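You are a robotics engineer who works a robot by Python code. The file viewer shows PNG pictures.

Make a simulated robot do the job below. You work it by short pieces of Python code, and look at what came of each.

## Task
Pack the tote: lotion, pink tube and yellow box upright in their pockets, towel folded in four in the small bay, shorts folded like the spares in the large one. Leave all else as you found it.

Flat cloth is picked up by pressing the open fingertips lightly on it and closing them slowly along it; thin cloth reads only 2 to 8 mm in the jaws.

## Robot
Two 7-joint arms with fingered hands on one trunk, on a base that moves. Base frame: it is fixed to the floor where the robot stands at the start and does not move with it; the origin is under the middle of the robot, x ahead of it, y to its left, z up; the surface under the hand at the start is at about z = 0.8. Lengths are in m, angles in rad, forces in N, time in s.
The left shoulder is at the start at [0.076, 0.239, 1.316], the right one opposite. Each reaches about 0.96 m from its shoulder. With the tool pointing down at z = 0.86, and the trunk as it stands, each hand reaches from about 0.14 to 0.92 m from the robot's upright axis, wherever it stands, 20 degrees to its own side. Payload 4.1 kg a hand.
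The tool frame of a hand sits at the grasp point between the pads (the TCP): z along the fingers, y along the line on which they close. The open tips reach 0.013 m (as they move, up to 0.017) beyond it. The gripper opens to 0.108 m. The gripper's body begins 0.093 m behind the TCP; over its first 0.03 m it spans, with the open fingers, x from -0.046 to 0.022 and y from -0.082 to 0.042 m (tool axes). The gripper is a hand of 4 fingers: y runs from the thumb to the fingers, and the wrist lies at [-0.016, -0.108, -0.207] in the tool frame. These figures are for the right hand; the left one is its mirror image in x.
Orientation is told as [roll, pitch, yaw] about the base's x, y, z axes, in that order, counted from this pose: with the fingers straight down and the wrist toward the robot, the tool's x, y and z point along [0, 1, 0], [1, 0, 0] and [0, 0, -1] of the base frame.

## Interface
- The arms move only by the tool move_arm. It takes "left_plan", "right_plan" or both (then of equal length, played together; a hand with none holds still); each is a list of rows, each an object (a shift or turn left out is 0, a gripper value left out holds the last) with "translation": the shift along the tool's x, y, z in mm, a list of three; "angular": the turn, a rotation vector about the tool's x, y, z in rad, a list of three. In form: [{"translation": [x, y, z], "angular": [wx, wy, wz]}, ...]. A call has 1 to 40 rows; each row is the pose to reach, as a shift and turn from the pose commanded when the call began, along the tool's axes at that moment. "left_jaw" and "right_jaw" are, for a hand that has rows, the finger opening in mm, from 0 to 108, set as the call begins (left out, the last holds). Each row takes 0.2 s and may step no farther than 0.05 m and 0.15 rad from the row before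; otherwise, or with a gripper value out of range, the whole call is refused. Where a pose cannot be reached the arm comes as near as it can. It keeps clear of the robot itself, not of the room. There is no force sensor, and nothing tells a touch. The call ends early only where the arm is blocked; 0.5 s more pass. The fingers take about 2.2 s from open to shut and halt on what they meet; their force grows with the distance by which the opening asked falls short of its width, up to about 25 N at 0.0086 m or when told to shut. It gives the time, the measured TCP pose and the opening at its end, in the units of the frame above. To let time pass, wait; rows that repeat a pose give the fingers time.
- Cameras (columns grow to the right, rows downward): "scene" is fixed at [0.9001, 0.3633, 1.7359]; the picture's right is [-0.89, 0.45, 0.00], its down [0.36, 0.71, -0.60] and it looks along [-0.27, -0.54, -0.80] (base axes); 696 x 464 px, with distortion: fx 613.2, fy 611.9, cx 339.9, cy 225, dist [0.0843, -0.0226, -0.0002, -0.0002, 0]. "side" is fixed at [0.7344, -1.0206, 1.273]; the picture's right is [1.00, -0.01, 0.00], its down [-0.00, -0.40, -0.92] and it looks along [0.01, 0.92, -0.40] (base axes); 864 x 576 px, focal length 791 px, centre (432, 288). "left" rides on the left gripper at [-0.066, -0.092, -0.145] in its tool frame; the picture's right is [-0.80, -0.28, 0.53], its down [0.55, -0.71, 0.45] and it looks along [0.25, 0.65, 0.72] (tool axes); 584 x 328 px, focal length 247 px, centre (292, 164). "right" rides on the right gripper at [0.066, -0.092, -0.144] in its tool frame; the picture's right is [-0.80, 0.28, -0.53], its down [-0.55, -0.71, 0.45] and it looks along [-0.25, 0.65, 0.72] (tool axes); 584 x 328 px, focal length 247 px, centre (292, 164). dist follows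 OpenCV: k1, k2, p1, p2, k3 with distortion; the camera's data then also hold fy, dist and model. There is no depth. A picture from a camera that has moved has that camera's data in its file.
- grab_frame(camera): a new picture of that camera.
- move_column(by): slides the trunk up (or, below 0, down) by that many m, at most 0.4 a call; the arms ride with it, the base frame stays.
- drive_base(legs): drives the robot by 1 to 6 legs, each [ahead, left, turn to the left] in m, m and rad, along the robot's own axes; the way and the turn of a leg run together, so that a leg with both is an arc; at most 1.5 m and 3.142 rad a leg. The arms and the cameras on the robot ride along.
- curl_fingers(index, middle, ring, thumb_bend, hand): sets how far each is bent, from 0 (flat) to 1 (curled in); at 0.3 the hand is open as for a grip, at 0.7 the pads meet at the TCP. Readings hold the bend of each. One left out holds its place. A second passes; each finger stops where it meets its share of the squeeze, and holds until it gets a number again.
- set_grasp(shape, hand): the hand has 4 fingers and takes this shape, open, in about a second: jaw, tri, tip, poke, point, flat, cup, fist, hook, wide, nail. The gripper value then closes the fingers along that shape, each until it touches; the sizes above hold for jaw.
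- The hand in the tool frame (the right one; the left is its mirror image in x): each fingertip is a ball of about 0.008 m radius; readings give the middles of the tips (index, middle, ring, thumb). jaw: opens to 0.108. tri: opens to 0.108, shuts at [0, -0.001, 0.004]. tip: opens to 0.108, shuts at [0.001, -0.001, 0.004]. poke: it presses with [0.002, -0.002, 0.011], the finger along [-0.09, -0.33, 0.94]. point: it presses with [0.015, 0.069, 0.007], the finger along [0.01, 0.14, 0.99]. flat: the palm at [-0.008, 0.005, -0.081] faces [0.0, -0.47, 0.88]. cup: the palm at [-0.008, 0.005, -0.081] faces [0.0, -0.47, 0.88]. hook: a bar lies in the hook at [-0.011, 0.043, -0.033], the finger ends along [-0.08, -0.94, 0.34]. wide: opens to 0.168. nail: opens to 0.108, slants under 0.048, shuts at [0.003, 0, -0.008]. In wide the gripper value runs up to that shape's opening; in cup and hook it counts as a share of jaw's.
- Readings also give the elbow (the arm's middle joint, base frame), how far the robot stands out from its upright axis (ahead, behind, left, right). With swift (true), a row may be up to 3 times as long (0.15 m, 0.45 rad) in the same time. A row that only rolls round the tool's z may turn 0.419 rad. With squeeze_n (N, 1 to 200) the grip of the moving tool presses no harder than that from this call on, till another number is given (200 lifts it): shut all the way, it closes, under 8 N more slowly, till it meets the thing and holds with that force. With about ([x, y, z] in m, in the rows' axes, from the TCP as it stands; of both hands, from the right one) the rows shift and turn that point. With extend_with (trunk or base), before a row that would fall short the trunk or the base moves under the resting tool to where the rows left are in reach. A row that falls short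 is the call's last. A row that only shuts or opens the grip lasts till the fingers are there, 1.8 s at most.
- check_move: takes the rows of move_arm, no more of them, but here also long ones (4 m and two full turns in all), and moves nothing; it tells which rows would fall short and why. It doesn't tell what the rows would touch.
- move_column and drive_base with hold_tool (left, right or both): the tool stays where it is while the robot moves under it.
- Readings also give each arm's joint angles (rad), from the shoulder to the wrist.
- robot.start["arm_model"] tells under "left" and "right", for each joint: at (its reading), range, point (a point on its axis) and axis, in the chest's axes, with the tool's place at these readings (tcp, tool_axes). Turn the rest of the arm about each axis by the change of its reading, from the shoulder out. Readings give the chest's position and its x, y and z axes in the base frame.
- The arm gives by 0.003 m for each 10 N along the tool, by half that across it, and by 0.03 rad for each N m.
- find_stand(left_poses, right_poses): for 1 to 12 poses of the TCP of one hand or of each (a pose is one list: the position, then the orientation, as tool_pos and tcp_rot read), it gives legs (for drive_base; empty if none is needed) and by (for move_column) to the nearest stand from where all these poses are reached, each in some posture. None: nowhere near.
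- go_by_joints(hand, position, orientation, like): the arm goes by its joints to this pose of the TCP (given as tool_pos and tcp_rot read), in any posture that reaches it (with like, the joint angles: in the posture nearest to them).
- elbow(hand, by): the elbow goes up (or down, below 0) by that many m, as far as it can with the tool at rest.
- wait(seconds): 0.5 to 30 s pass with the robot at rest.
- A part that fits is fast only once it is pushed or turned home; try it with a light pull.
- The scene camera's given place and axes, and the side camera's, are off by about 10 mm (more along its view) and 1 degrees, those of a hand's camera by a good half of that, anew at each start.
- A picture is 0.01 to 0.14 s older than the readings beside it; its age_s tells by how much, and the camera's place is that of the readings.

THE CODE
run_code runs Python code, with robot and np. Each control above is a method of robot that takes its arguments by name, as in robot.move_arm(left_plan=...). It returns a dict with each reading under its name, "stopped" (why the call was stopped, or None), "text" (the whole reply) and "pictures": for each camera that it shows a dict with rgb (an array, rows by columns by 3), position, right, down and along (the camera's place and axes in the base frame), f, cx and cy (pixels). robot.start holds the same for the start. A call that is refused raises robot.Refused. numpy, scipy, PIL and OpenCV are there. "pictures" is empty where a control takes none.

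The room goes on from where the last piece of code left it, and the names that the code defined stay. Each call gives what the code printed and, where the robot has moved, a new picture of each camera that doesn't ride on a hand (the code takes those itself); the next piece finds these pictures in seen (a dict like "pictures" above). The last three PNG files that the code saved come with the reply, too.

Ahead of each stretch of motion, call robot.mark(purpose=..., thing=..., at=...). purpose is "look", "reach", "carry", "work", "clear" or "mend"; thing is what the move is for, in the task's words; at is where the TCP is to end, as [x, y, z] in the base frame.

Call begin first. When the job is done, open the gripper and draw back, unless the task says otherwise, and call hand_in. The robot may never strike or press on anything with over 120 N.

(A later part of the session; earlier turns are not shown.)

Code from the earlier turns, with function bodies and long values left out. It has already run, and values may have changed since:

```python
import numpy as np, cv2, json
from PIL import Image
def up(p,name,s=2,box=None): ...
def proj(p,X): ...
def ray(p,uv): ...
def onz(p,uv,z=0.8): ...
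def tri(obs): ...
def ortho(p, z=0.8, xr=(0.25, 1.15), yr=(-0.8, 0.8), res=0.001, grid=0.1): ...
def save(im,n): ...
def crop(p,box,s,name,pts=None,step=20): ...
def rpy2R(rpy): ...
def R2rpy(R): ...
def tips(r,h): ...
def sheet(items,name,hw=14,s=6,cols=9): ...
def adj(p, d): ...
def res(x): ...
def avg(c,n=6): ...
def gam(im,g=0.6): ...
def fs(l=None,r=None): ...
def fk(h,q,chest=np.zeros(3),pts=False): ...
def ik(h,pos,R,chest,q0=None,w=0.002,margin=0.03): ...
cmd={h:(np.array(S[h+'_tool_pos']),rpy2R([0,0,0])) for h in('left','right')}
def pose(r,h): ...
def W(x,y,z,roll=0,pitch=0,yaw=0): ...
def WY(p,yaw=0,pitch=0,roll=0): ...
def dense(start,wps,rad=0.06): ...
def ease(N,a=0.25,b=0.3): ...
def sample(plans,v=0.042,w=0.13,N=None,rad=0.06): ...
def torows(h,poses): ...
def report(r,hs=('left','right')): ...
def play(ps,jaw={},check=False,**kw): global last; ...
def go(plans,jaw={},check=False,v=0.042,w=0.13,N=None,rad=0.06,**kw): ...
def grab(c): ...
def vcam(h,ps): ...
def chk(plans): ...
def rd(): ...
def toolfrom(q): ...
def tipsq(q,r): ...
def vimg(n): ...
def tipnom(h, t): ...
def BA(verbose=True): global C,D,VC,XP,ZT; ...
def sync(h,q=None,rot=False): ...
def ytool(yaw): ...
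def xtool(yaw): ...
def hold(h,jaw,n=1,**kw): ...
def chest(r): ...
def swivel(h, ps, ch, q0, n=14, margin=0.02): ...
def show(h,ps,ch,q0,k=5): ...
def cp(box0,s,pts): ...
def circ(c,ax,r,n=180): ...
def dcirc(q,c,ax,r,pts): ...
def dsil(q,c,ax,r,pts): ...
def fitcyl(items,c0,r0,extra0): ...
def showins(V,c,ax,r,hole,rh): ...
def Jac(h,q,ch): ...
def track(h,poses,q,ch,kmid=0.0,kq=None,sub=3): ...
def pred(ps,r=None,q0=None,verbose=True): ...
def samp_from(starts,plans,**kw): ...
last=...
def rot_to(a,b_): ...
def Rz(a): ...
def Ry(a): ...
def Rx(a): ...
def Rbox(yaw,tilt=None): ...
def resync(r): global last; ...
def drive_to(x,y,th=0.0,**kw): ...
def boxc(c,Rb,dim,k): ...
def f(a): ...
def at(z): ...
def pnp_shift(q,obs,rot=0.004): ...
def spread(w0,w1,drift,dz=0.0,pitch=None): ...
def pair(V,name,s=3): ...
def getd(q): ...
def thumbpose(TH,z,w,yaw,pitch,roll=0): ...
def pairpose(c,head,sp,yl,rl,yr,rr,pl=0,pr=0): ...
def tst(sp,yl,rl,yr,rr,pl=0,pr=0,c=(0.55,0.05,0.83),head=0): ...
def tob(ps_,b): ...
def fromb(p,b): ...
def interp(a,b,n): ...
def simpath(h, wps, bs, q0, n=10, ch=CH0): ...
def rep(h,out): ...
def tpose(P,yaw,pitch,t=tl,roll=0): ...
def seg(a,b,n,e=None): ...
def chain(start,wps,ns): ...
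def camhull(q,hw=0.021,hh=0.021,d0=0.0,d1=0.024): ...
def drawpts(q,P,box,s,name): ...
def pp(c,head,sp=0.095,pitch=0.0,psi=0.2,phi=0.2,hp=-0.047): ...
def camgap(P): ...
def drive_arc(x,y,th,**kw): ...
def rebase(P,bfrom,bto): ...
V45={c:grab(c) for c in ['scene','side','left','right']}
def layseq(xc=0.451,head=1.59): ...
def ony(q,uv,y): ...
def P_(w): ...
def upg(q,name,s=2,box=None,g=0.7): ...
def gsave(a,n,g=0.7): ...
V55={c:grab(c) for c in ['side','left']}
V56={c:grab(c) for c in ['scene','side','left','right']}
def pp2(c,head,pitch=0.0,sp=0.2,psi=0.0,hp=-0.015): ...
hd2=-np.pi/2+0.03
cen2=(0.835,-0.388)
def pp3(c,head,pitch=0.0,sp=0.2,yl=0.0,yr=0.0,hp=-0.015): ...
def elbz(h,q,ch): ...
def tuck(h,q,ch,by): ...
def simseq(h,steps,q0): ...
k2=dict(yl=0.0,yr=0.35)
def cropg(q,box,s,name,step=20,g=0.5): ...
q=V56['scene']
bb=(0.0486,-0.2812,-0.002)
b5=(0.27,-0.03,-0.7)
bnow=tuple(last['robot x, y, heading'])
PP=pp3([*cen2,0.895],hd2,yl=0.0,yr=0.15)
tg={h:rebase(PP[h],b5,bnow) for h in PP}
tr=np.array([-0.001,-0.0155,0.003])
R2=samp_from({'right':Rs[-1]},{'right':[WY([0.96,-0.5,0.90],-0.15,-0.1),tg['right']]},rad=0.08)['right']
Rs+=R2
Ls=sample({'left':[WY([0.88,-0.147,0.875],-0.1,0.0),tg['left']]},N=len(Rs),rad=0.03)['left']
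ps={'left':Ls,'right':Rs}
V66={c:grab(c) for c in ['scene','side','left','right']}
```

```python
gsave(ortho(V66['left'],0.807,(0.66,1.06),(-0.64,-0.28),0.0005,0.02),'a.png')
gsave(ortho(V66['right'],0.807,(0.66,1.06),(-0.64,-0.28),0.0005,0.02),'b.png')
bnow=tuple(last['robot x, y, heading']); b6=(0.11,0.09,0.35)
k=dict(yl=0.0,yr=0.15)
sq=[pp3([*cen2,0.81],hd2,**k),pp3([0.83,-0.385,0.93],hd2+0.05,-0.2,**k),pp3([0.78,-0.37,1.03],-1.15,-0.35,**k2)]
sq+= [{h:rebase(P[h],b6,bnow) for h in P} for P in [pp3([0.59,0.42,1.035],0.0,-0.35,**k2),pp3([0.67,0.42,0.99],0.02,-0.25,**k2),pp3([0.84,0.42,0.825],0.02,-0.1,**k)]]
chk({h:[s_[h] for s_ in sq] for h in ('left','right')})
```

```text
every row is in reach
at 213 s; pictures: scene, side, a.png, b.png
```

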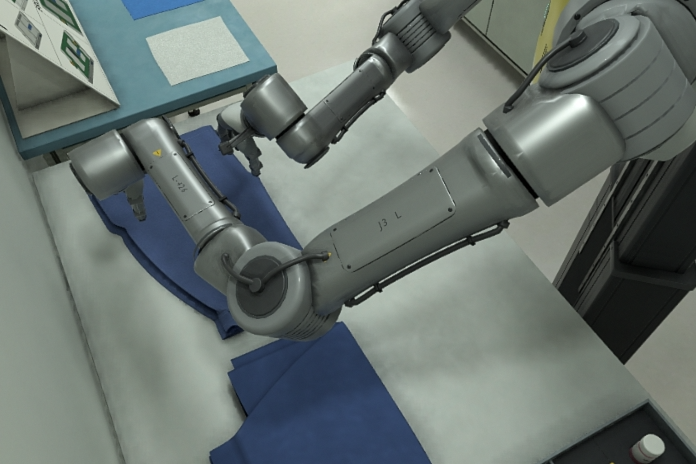

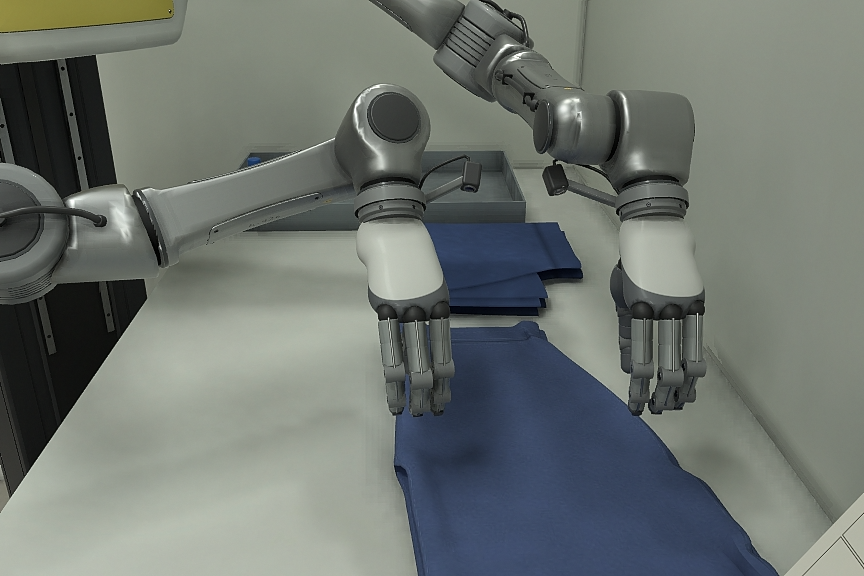

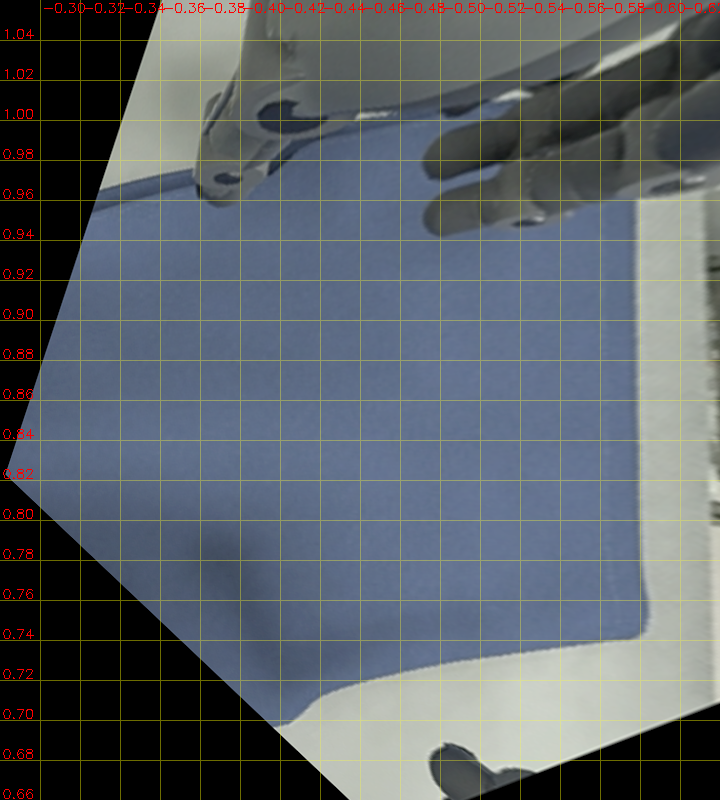

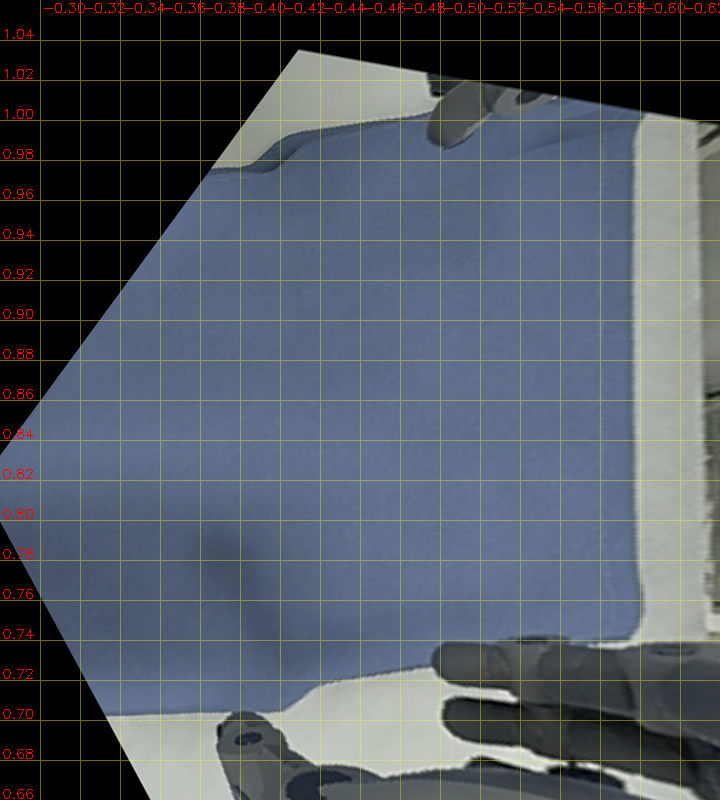

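```python
cen2=(0.8365,-0.388)
k=dict(sp=0.203,yl=-0.05,yr=0.12)
A=pp3([*cen2,0.84],hd2,**k); B=pp3([*cen2,0.809],hd2,**k)
robot.mark(purpose='reach',thing='shorts',at=[cen2[0],cen2[1],0.81])
r=go({h:[A[h],B[h]] for h in A},v=0.02,rad=0.02)
print(tips(r,'left'),tips(r,'right'))
V67={c:grab(c) for c in ['side','left','right']}
upg(V67['left'],'l.png'); upg(V67['right'],'r.png')
```

```text
t 215.1 stopped None base [0.2717, -0.0325, -0.713] chest [0.2726, -0.0308, 1.3396]
left [ 0.9381 -0.3852  0.8158] [0.0, -0.02, -1.591] err mm [ 0.1 -0.2  6.8] rot err [-0.005  0.    -0.   ] w 0.053 elbow [0.7856, 0.0112, 1.1138] q [0.768, 0.511, -0.867, 1.121, 1.175, -0.763, -0.408]
right [ 0.7363 -0.391   0.8152] [0.005, -0.015, -1.417] err mm [1.3 0.  6.2] rot err [ 0.001 -0.005  0.004] w 0.0561 elbow [0.3752, -0.3768, 1.0324] q [0.63, 0.019, -1.124, 1.269, -0.058, -1.71, 1.888]
[[ 0.9284 -0.4199  0.8117]
 [ 0.9472 -0.4201  0.8134]
 [ 0.964  -0.4224  0.8161]
 [ 0.9416 -0.3488  0.8123]] [[ 0.7507 -0.4256  0.811 ]
 [ 0.7311 -0.4283  0.8118]
 [ 0.7138 -0.4309  0.8159]
 [ 0.7277 -0.3561  0.8115]]
at 215 s; pictures: scene, side, l.png, r.png
```

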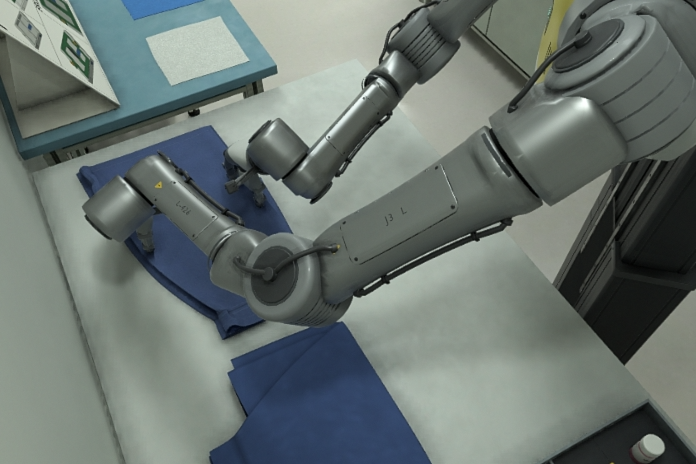

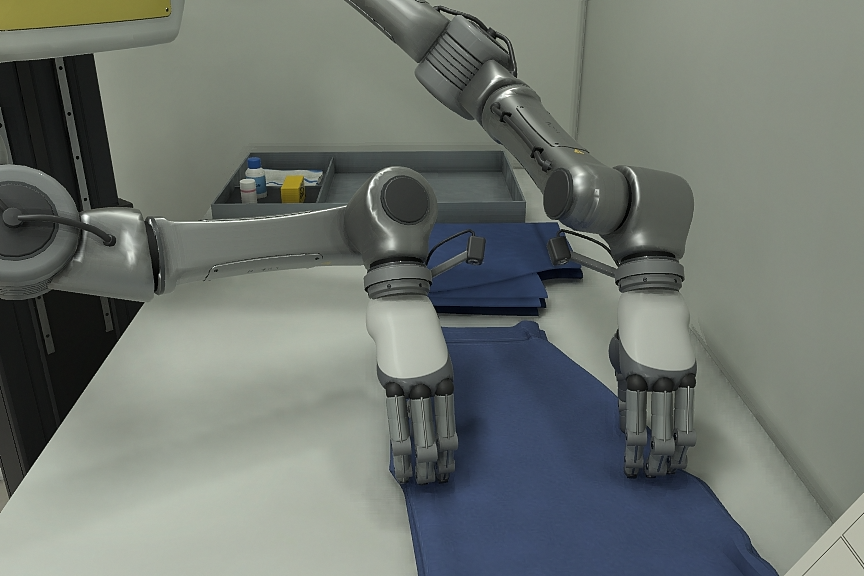

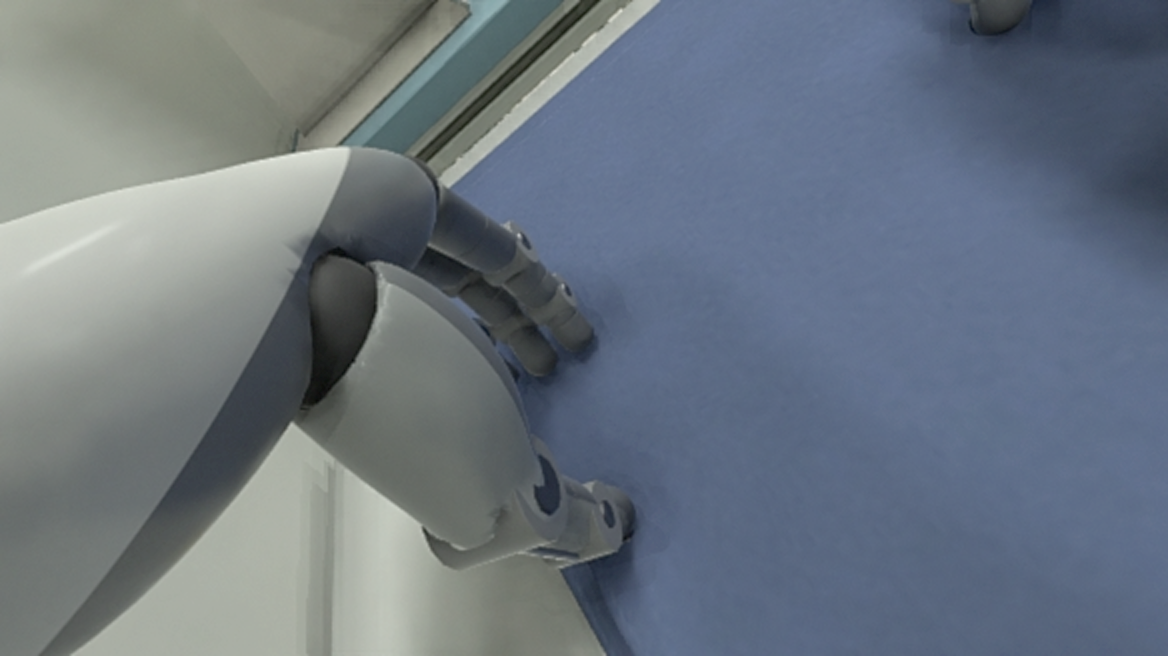

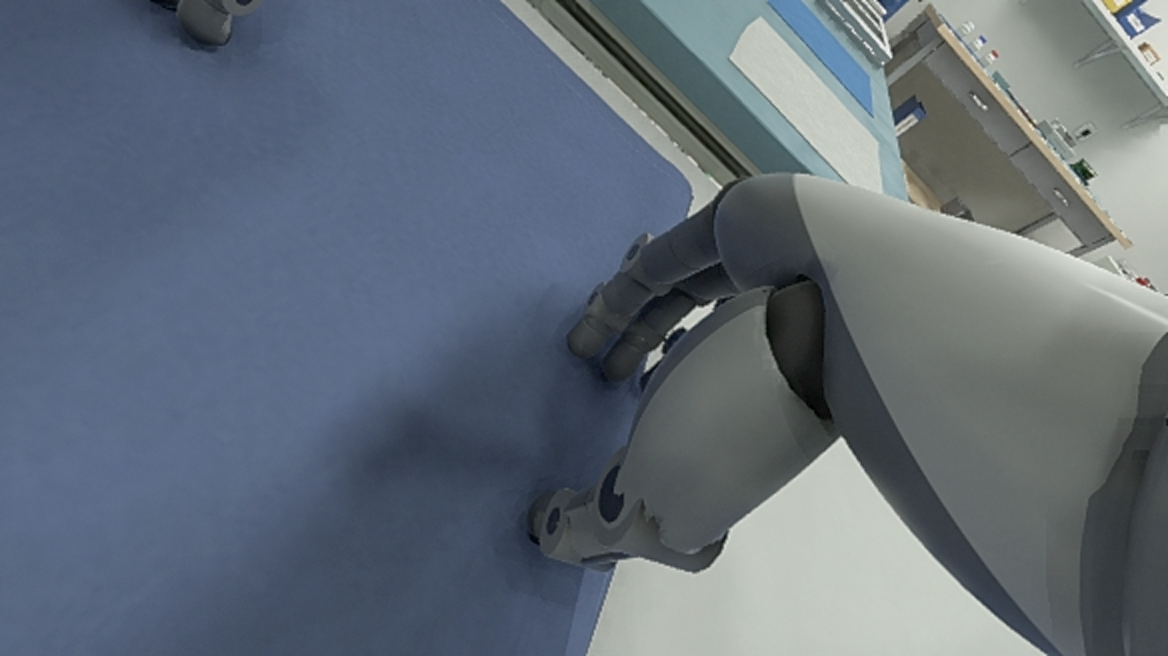

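```python
robot.mark(purpose='work',thing='shorts',at=[cen2[0],cen2[1],0.81])
r=hold(['left','right'],0,n=10,squeeze_n=13)
print(tips(r,'left'),tips(r,'right'))
V68={c:grab(c) for c in ['scene','side','left','right']}
upg(V68['left'],'l.png'); upg(V68['right'],'r.png'); upg(V68['side'],'d.png',2,(360,300,800,576),0.55)
```

```text
t 217.6 stopped None base [0.2718, -0.0325, -0.713] chest [0.2728, -0.0309, 1.3391]
left [ 0.9383 -0.3857  0.8162] [0.001, -0.015, -1.588] err mm [ 0.3 -0.7  7.2] rot err [-0.    -0.001  0.003] w 0.0095 elbow [0.785, 0.0106, 1.115] q [0.77, 0.51, -0.869, 1.121, 1.171, -0.766, -0.403]
right [ 0.7382 -0.3905  0.8157] [0.008, -0.017, -1.418] err mm [3.2 0.5 6.7] rot err [-0.001 -0.008  0.003] w 0.0166 elbow [0.3752, -0.3768, 1.0324] q [0.63, 0.019, -1.124, 1.271, -0.061, -1.71, 1.89]
[[ 0.9296 -0.3869  0.8122]
 [ 0.9471 -0.3886  0.8124]
 [ 0.9656 -0.3865  0.8163]
 [ 0.9412 -0.354   0.8119]] [[ 0.7481 -0.3942  0.8109]
 [ 0.7297 -0.398   0.8115]
 [ 0.7104 -0.3958  0.8152]
 [ 0.7301 -0.3586  0.8127]]
at 218 s; pictures: scene, side, l.png, r.png, d.png
```

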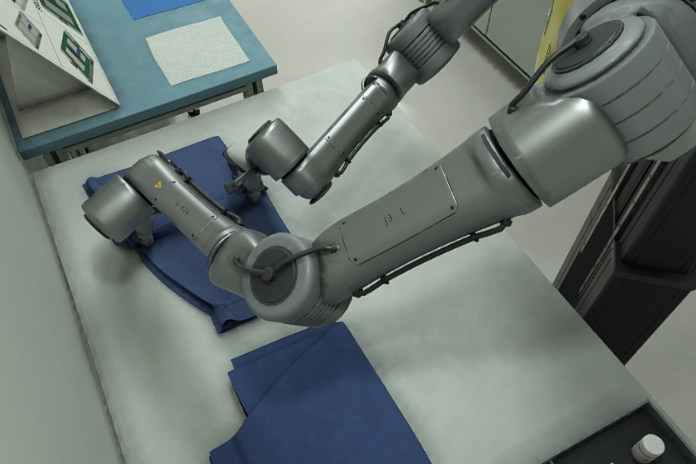

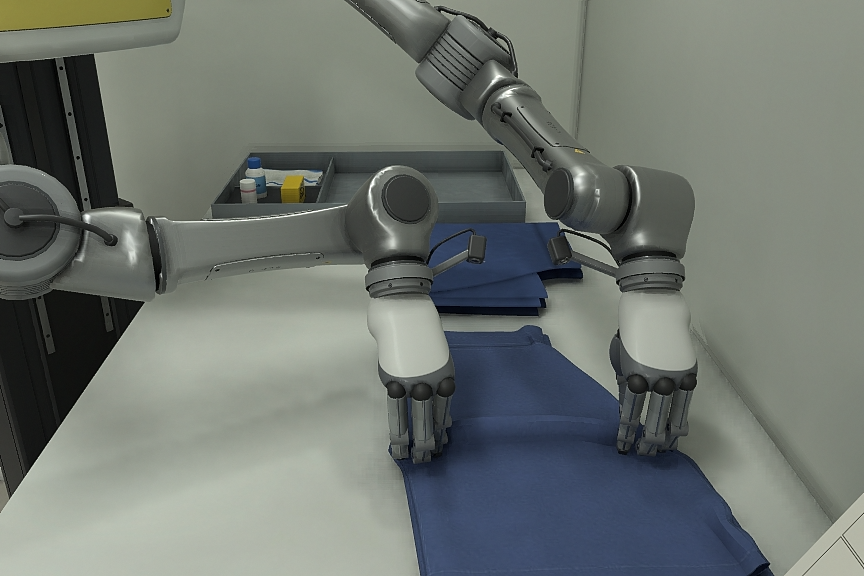

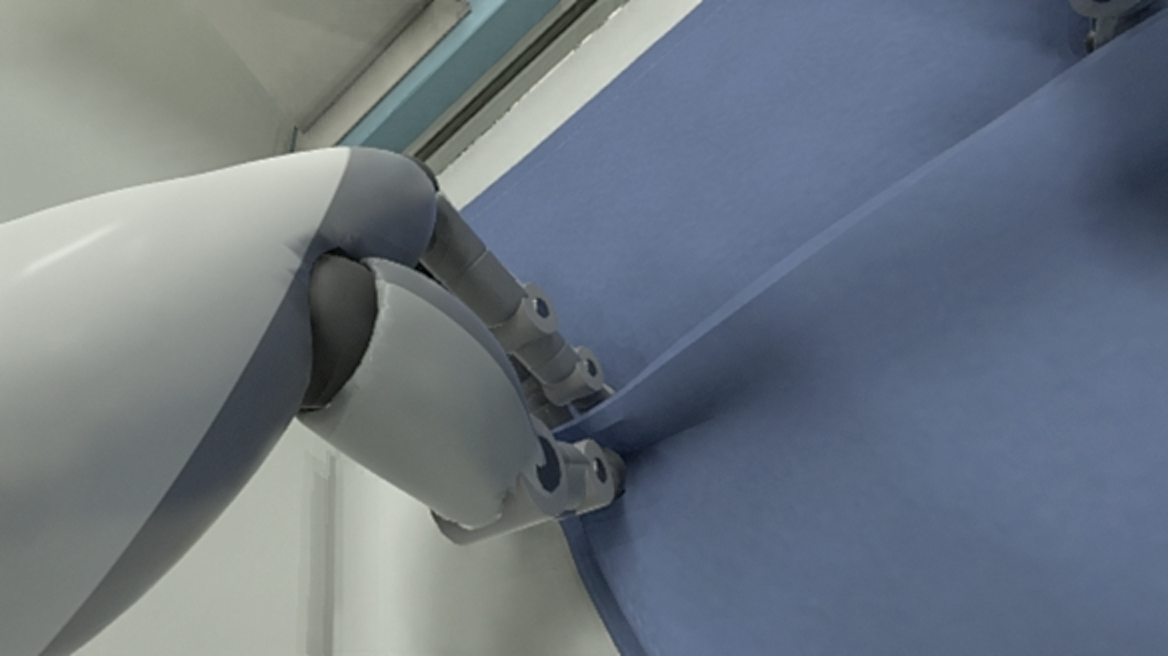

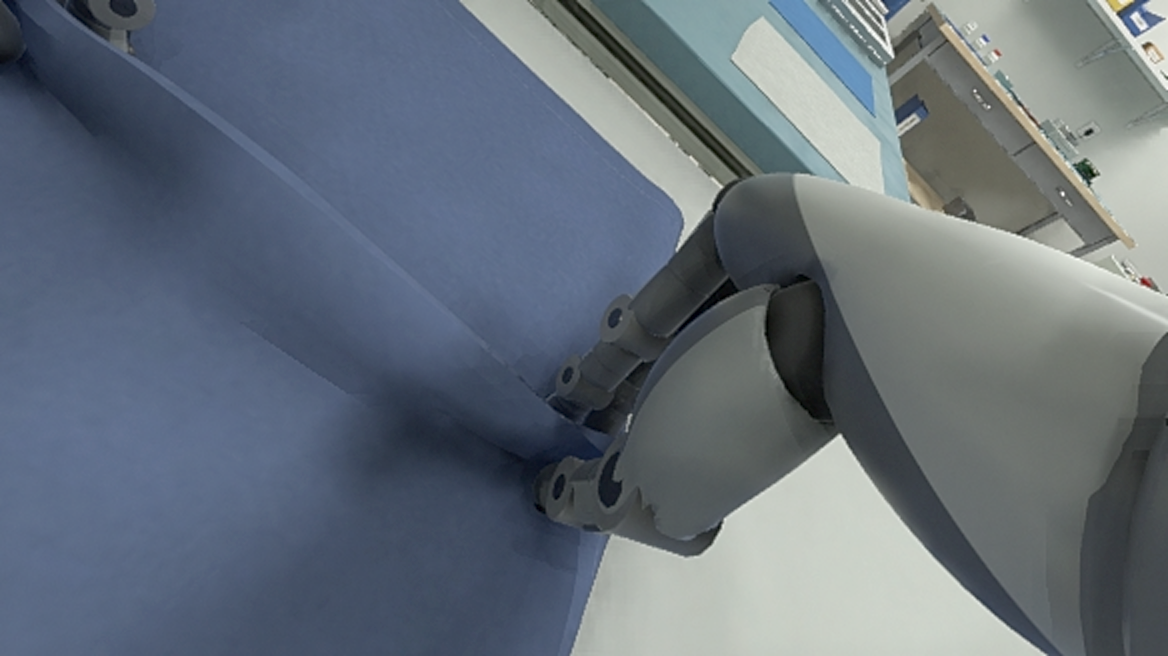

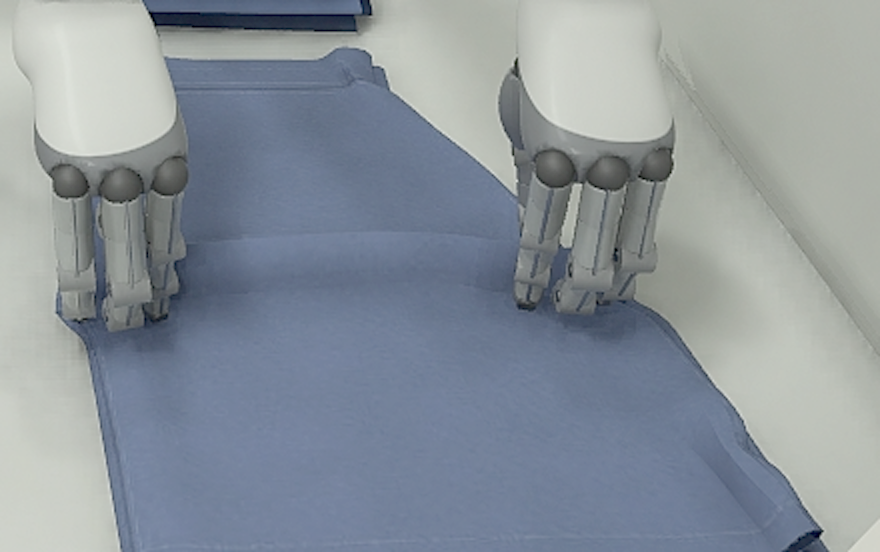

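```python
rows={h:[pp3([*cen2,z],hd2,**k)[h] for z in (0.8095,0.8105,0.8115,0.8125)] for h in ('left','right')}
r=play(rows,jaw={'left':0,'right':0},squeeze_n=24)
print(tips(r,'left'),tips(r,'right'))
V69={c:grab(c) for c in ['left','right']}
upg(V69['left'],'l.png',3,(180,90,460,328),0.55); upg(V69['right'],'r.png',3,(120,90,400,328),0.55)
```

```text
t 219.8 stopped None base [0.2718, -0.0325, -0.713] chest [0.2743, -0.0307, 1.339]
left [ 0.9376 -0.3842  0.8156] [0.001, -0.017, -1.59] err mm [-0.4  0.8  3.1] rot err [-0.002 -0.001  0.001] w 0.0 elbow [0.7878, 0.0153, 1.1151] q [0.766, 0.515, -0.867, 1.133, 1.168, -0.766, -0.398]
right [ 0.7376 -0.3891  0.8165] [0.008, -0.018, -1.415] err mm [2.6 1.9 4. ] rot err [-0.002 -0.008  0.006] w 0.0003 elbow [0.3745, -0.3763, 1.0344] q [0.63, 0.019, -1.124, 1.278, -0.063, -1.716, 1.887]
[[ 0.9286 -0.3827  0.8127]
 [ 0.9495 -0.384   0.8111]
 [ 0.9647 -0.3852  0.8158]
 [ 0.939  -0.3628  0.8117]] [[ 0.745  -0.3859  0.8136]
 [ 0.7257 -0.3925  0.8122]
 [ 0.7102 -0.3954  0.8164]
 [ 0.7329 -0.3685  0.8133]]
at 220 s; pictures: scene, side, l.png, r.png
```

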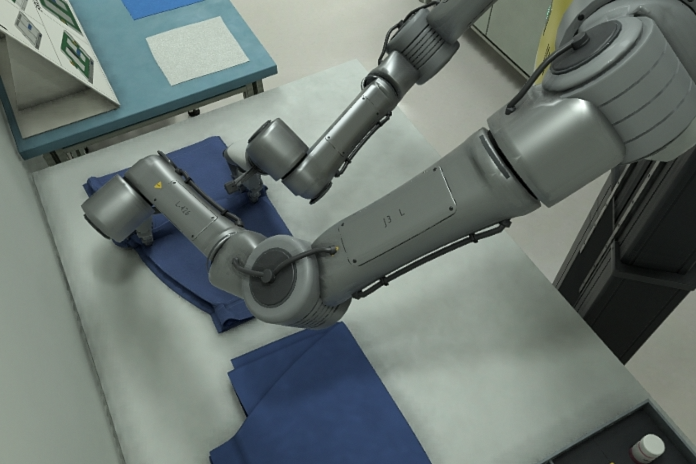

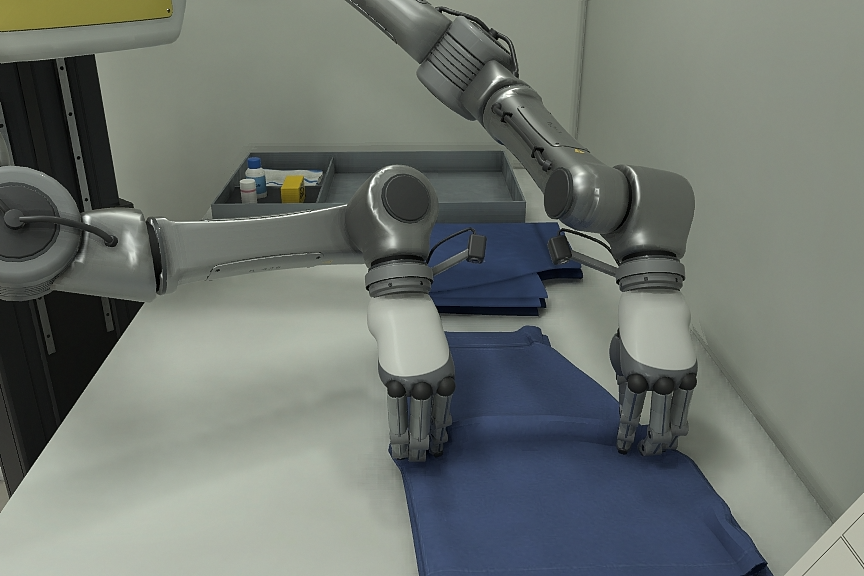

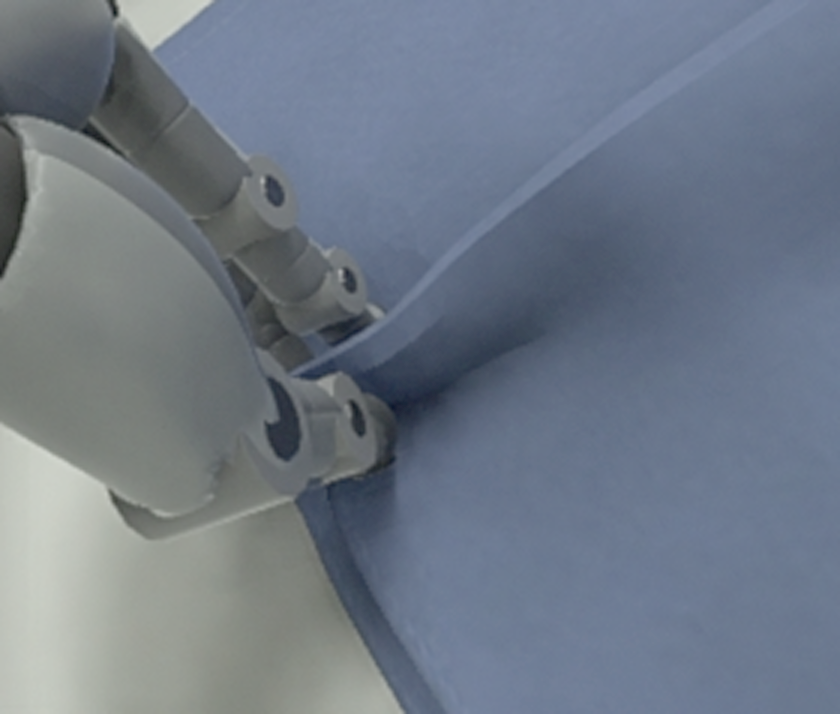

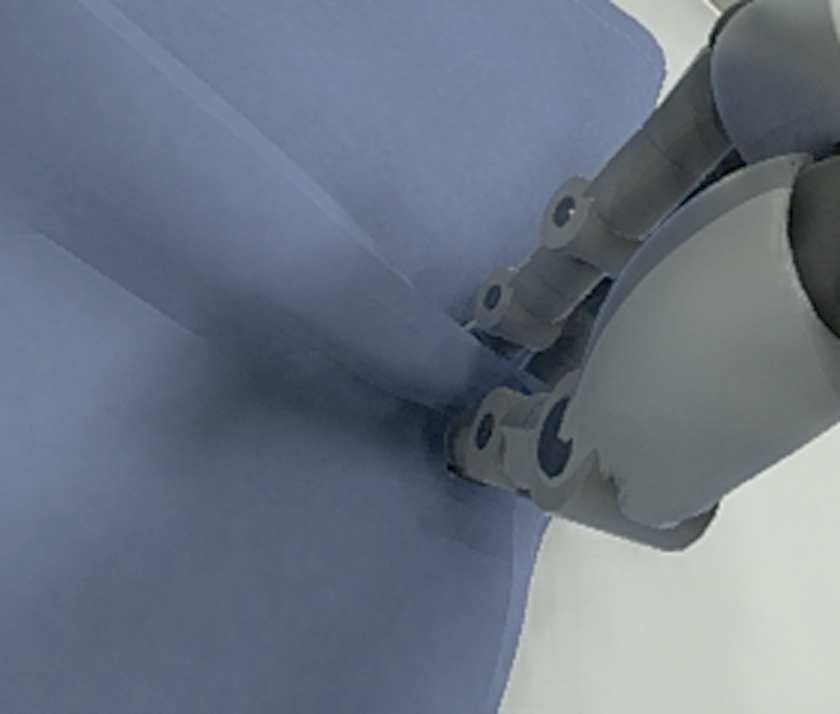

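```python
robot.mark(purpose='carry',thing='shorts',at=[0.83,-0.385,0.92])
A=pp3([0.835,-0.387,0.86],hd2+0.01,-0.05,sp=0.203,yl=-0.05,yr=0.12)
B=pp3([0.83,-0.385,0.92],hd2+0.05,-0.2,sp=0.203,yl=-0.03,yr=0.18)
print(camgap(A),camgap(B))
r=go({h:[A[h],B[h]] for h in A},v=0.025)
qs=grab('side'); ql=grab('left'); qr=grab('right')
from PIL import Image
Image.fromarray(np.vstack([ql['rgb'],qr['rgb']])).resize((876,984)).save('h.png')
```

```text
0.04393351464028037 0.049085828319320964
t 221.5 stopped None base [0.2718, -0.0325, -0.713] chest [0.2765, -0.0322, 1.3394]
left [ 0.9303 -0.3749  0.92  ] [0.002, -0.222, -1.519] err mm [-0.9  2.   0. ] rot err [-0.007  0.004  0.002] w 0.0 elbow [0.7999, 0.0931, 1.115] q [0.641, 0.679, -0.735, 1.555, 1.019, -0.745, -0.134]
right [ 0.7295 -0.3927  0.9216] [-0.038, -0.212, -1.307] err mm [0.7 0.4 1.6] rot err [-0.001  0.001 -0.001] w 0.0002 elbow [0.3832, -0.4023, 1.054] q [0.703, 0.077, -1.185, 1.536, -0.161, -1.972, 1.768]
at 222 s; pictures: scene, side, h.png
```

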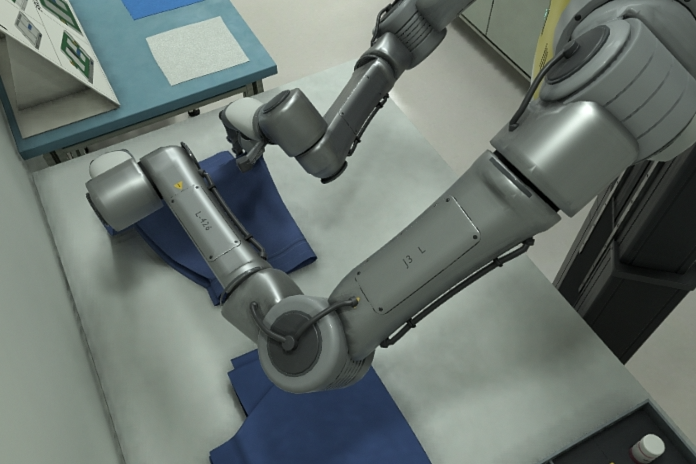

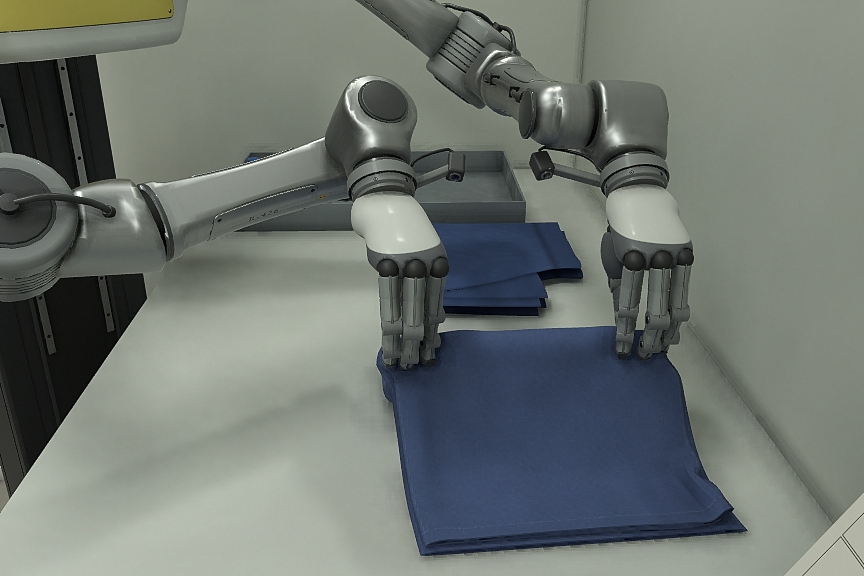

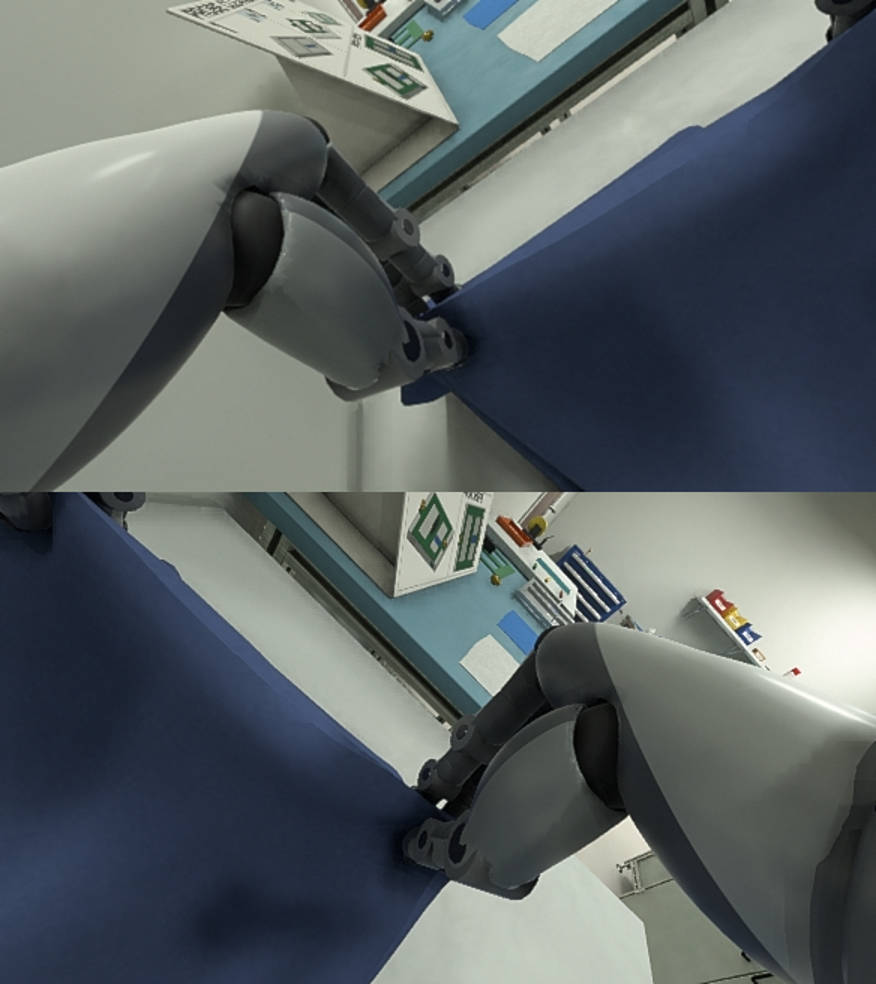

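```python
from PIL import Image
qs=grab('side'); qc=grab('scene')
Image.fromarray(qs['rgb'][300:576,340:780]).resize((1320,828),Image.LANCZOS).save('a.png')
Image.fromarray(qc['rgb'][130:330,80:340]).resize((1040,800),Image.LANCZOS).save('b.png')
b6=(0.11,0.09,0.35); bnow=tuple(last['robot x, y, heading'])
C=pp3([0.78,-0.37,1.03],-1.15,-0.35,sp=0.203,yl=0,yr=0.35)
F=pp3([0.59,0.42,1.035],0.0,-0.35,sp=0.203,yl=0,yr=0.35)
E={h:rebase(F[h],b6,bnow) for h in F}
print(C,E,camgap(C),camgap(E))
r=chk({h:[C[h],E[h]] for h in C})
```

```text
{'left': (array([ 0.8726, -0.3285,  1.03  ]), array([[ 0.9128,  0.3816,  0.1458],
       [ 0.4085, -0.8526, -0.3258],
       [ 0.    ,  0.3569, -0.9341]])), 'right': (array([ 0.6874, -0.4115,  1.03  ]), array([[ 0.7258,  0.6713,  0.1502],
       [ 0.6777, -0.6606, -0.3229],
       [-0.1176,  0.3362, -0.9344]]))} {'left': (array([ 0.8823, -0.2421,  1.035 ]), array([[ 0.8738,  0.4542,  0.1736],
       [ 0.4863, -0.8163, -0.3119],
       [ 0.    ,  0.3569, -0.9341]])), 'right': (array([ 0.7049, -0.3408,  1.035 ]), array([[ 0.6642,  0.7261,  0.1776],
       [ 0.7382, -0.5998, -0.3087],
       [-0.1176,  0.3362, -0.9344]]))} 0.06766348286331789 0.06766348286331797
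every row is in reach
at 222 s; pictures: scene, side, a.png, b.png
```

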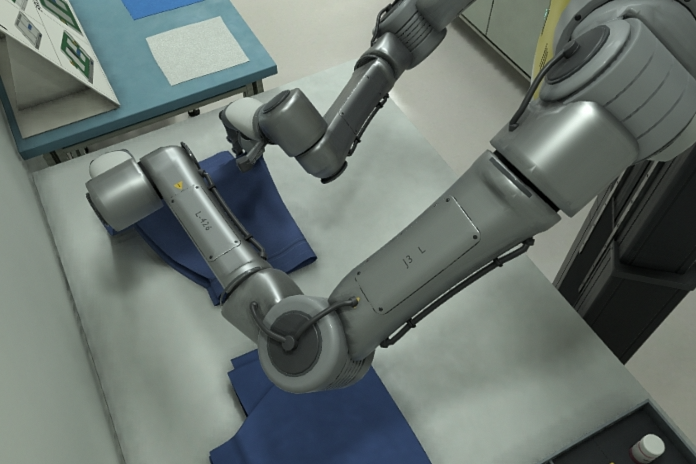

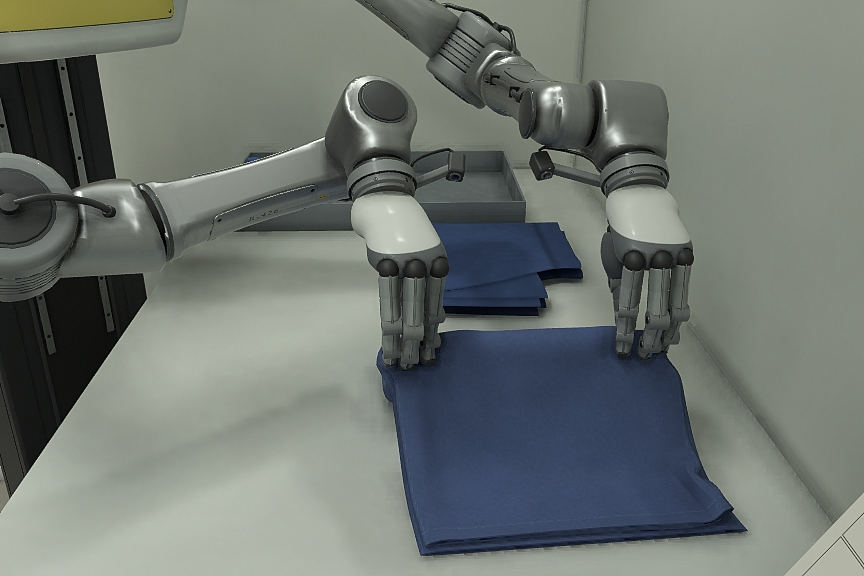

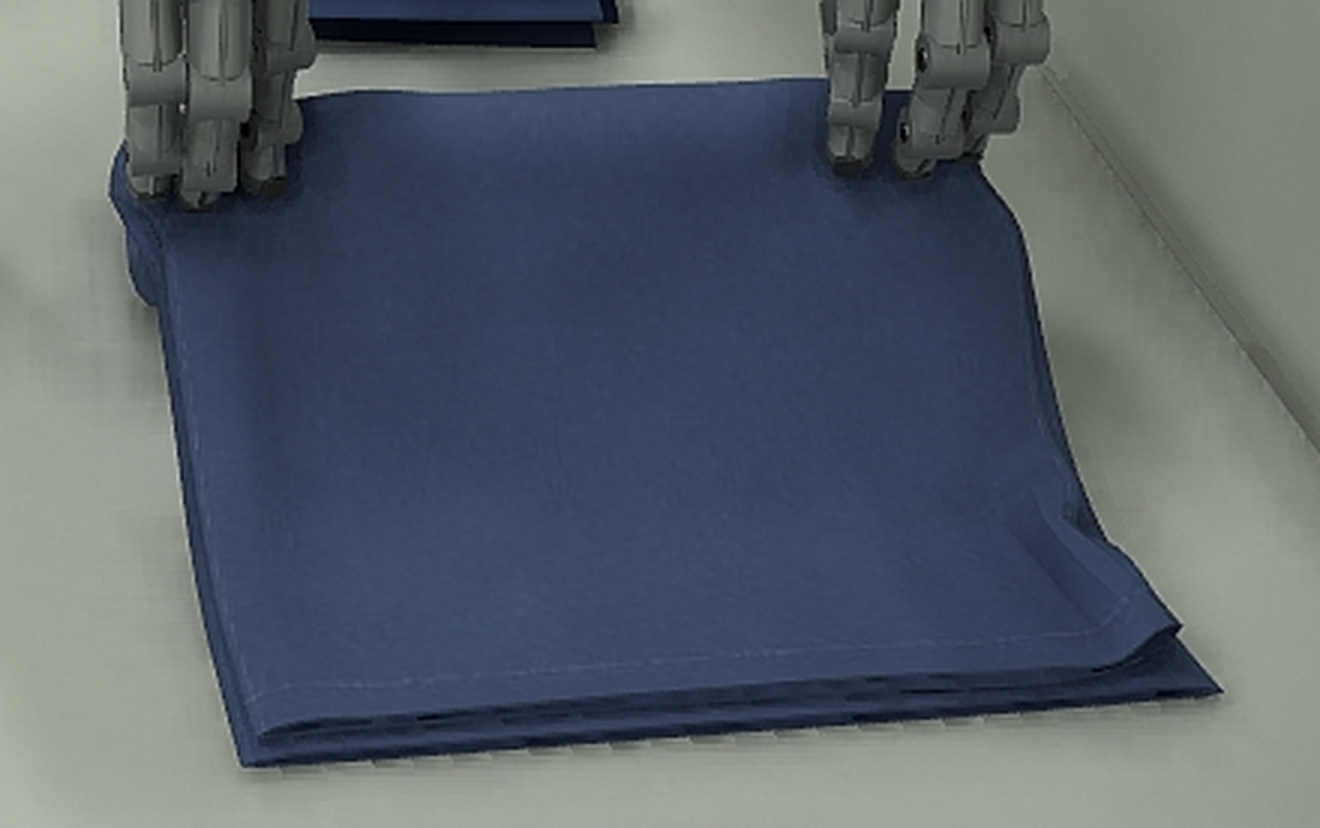

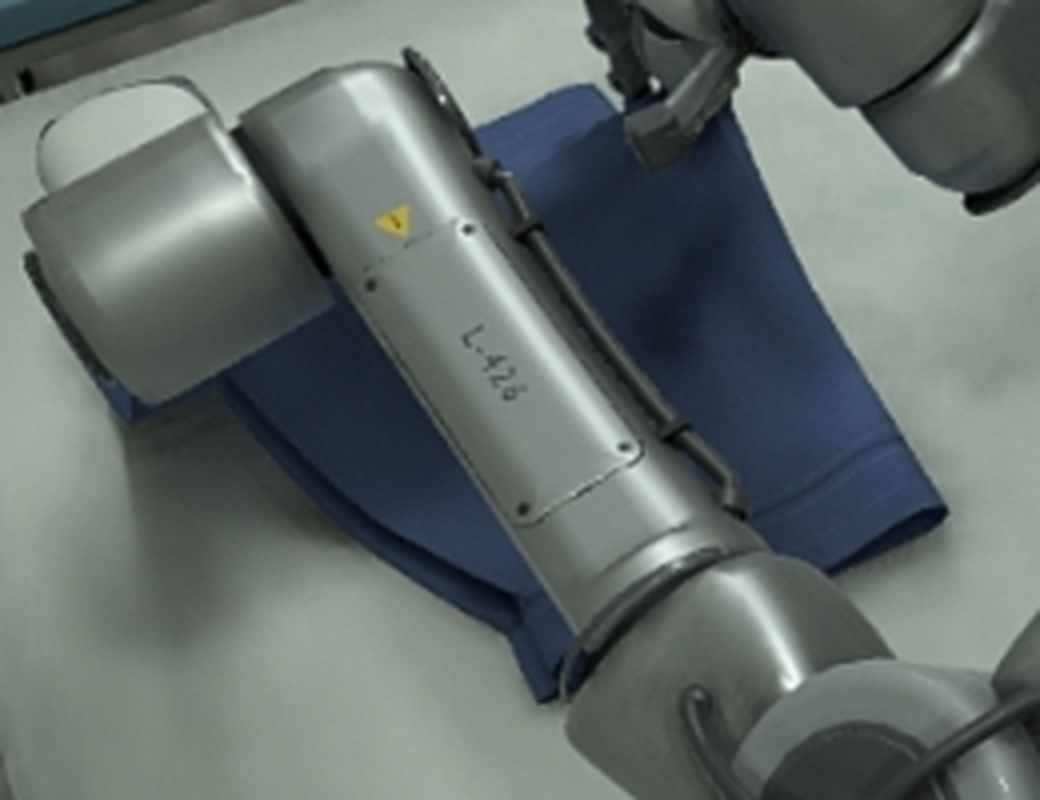

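```python
C=pp3([0.80,-0.36,1.10],-1.3,-0.3,sp=0.203,yl=0,yr=0.3)
F=pp3([0.59,0.42,1.125],0.0,-0.35,sp=0.203,yl=0,yr=0.35)
E={h:rebase(F[h],b6,bnow) for h in F}
robot.mark(purpose='carry',thing='shorts',at=[float(x) for x in (E['left'][0]+E['right'][0])/2])
old={h:cmd[h] for h in cmd}
r=robot.move_column(by=0.09); resync(r)
print({h:(cmd[h][0]-old[h][0]) for h in cmd})
r=chk({h:[C[h],E[h]] for h in C})
```

```text
t 223.5 stopped None base [0.2718, -0.0325, -0.713] chest [0.2778, -0.0337, 1.4283]
left [ 0.9297 -0.3753  1.0092] [0.002, -0.221, -1.519] err mm [0. 0. 0.] rot err [0. 0. 0.] w 0.0 elbow [0.7963, 0.0936, 1.2044] q [0.644, 0.684, -0.747, 1.555, 1.021, -0.738, -0.126]
right [ 0.7291 -0.3919  1.0084] [-0.042, -0.213, -1.308] err mm [0. 0. 0.] rot err [0. 0. 0.] w 0.0002 elbow [0.3864, -0.4035, 1.1386] q [0.702, 0.077, -1.187, 1.534, -0.161, -1.972, 1.766]
[0.774, 0.289, 0.524, 0.305]
{'left': array([-0.0015,  0.0016,  0.0892]), 'right': array([0.0003, 0.0012, 0.0884])}
every row is in reach
at 224 s; pictures: scene, side
```

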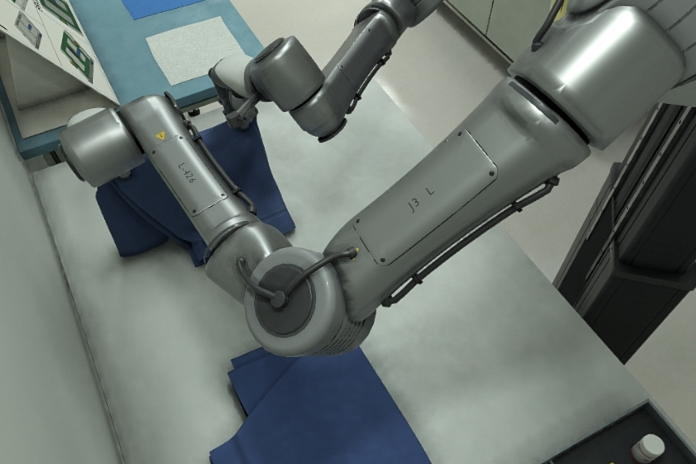

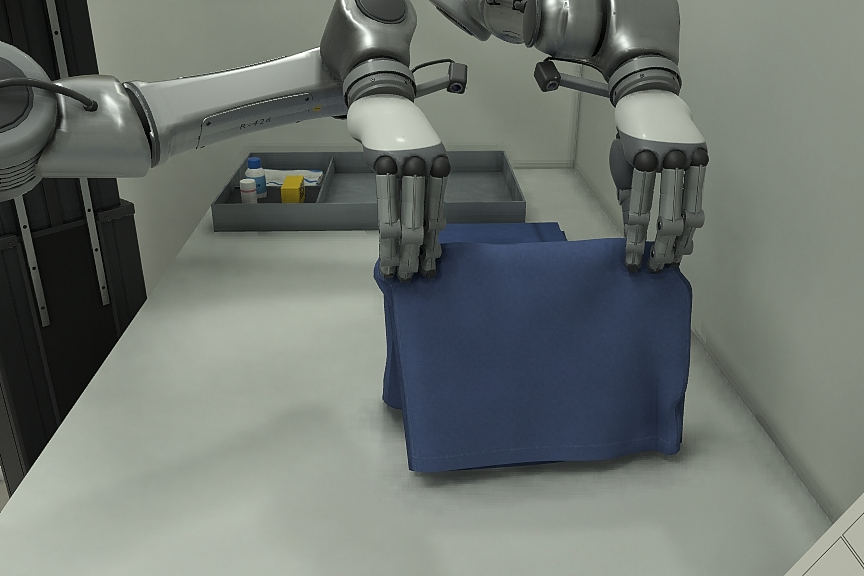

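```python
r=go({h:[C[h],E[h]] for h in C},v=0.03,w=0.09)
qs=grab('side'); ql=grab('left'); qr=grab('right')
Image.fromarray(np.vstack([ql['rgb'],qr['rgb']])).resize((876,984)).save('h.png')
```

```text
t 228.2 stopped None base [0.2718, -0.0325, -0.713] chest [0.2765, -0.0315, 1.4281]
left [ 0.8826 -0.2417  1.1274] [0.0, -0.365, -1.063] err mm [0.3 0.4 2.4] rot err [ 0.  0. -0.] w 0.0 elbow [0.7252, 0.226, 1.1551] q [0.215, 0.757, -0.433, 2.232, 0.353, -1.04, 0.546]
right [ 0.7035 -0.3409  1.1265] [-0.12, -0.347, -0.689] err mm [-1.4 -0.1  1.5] rot err [ 0.001 -0.006  0.003] w 0.0002 elbow [0.3769, -0.473, 1.1778] q [0.815, 0.257, -1.33, 2.051, -0.183, -1.957, 1.408]
at 229 s; pictures: scene, side, h.png
```

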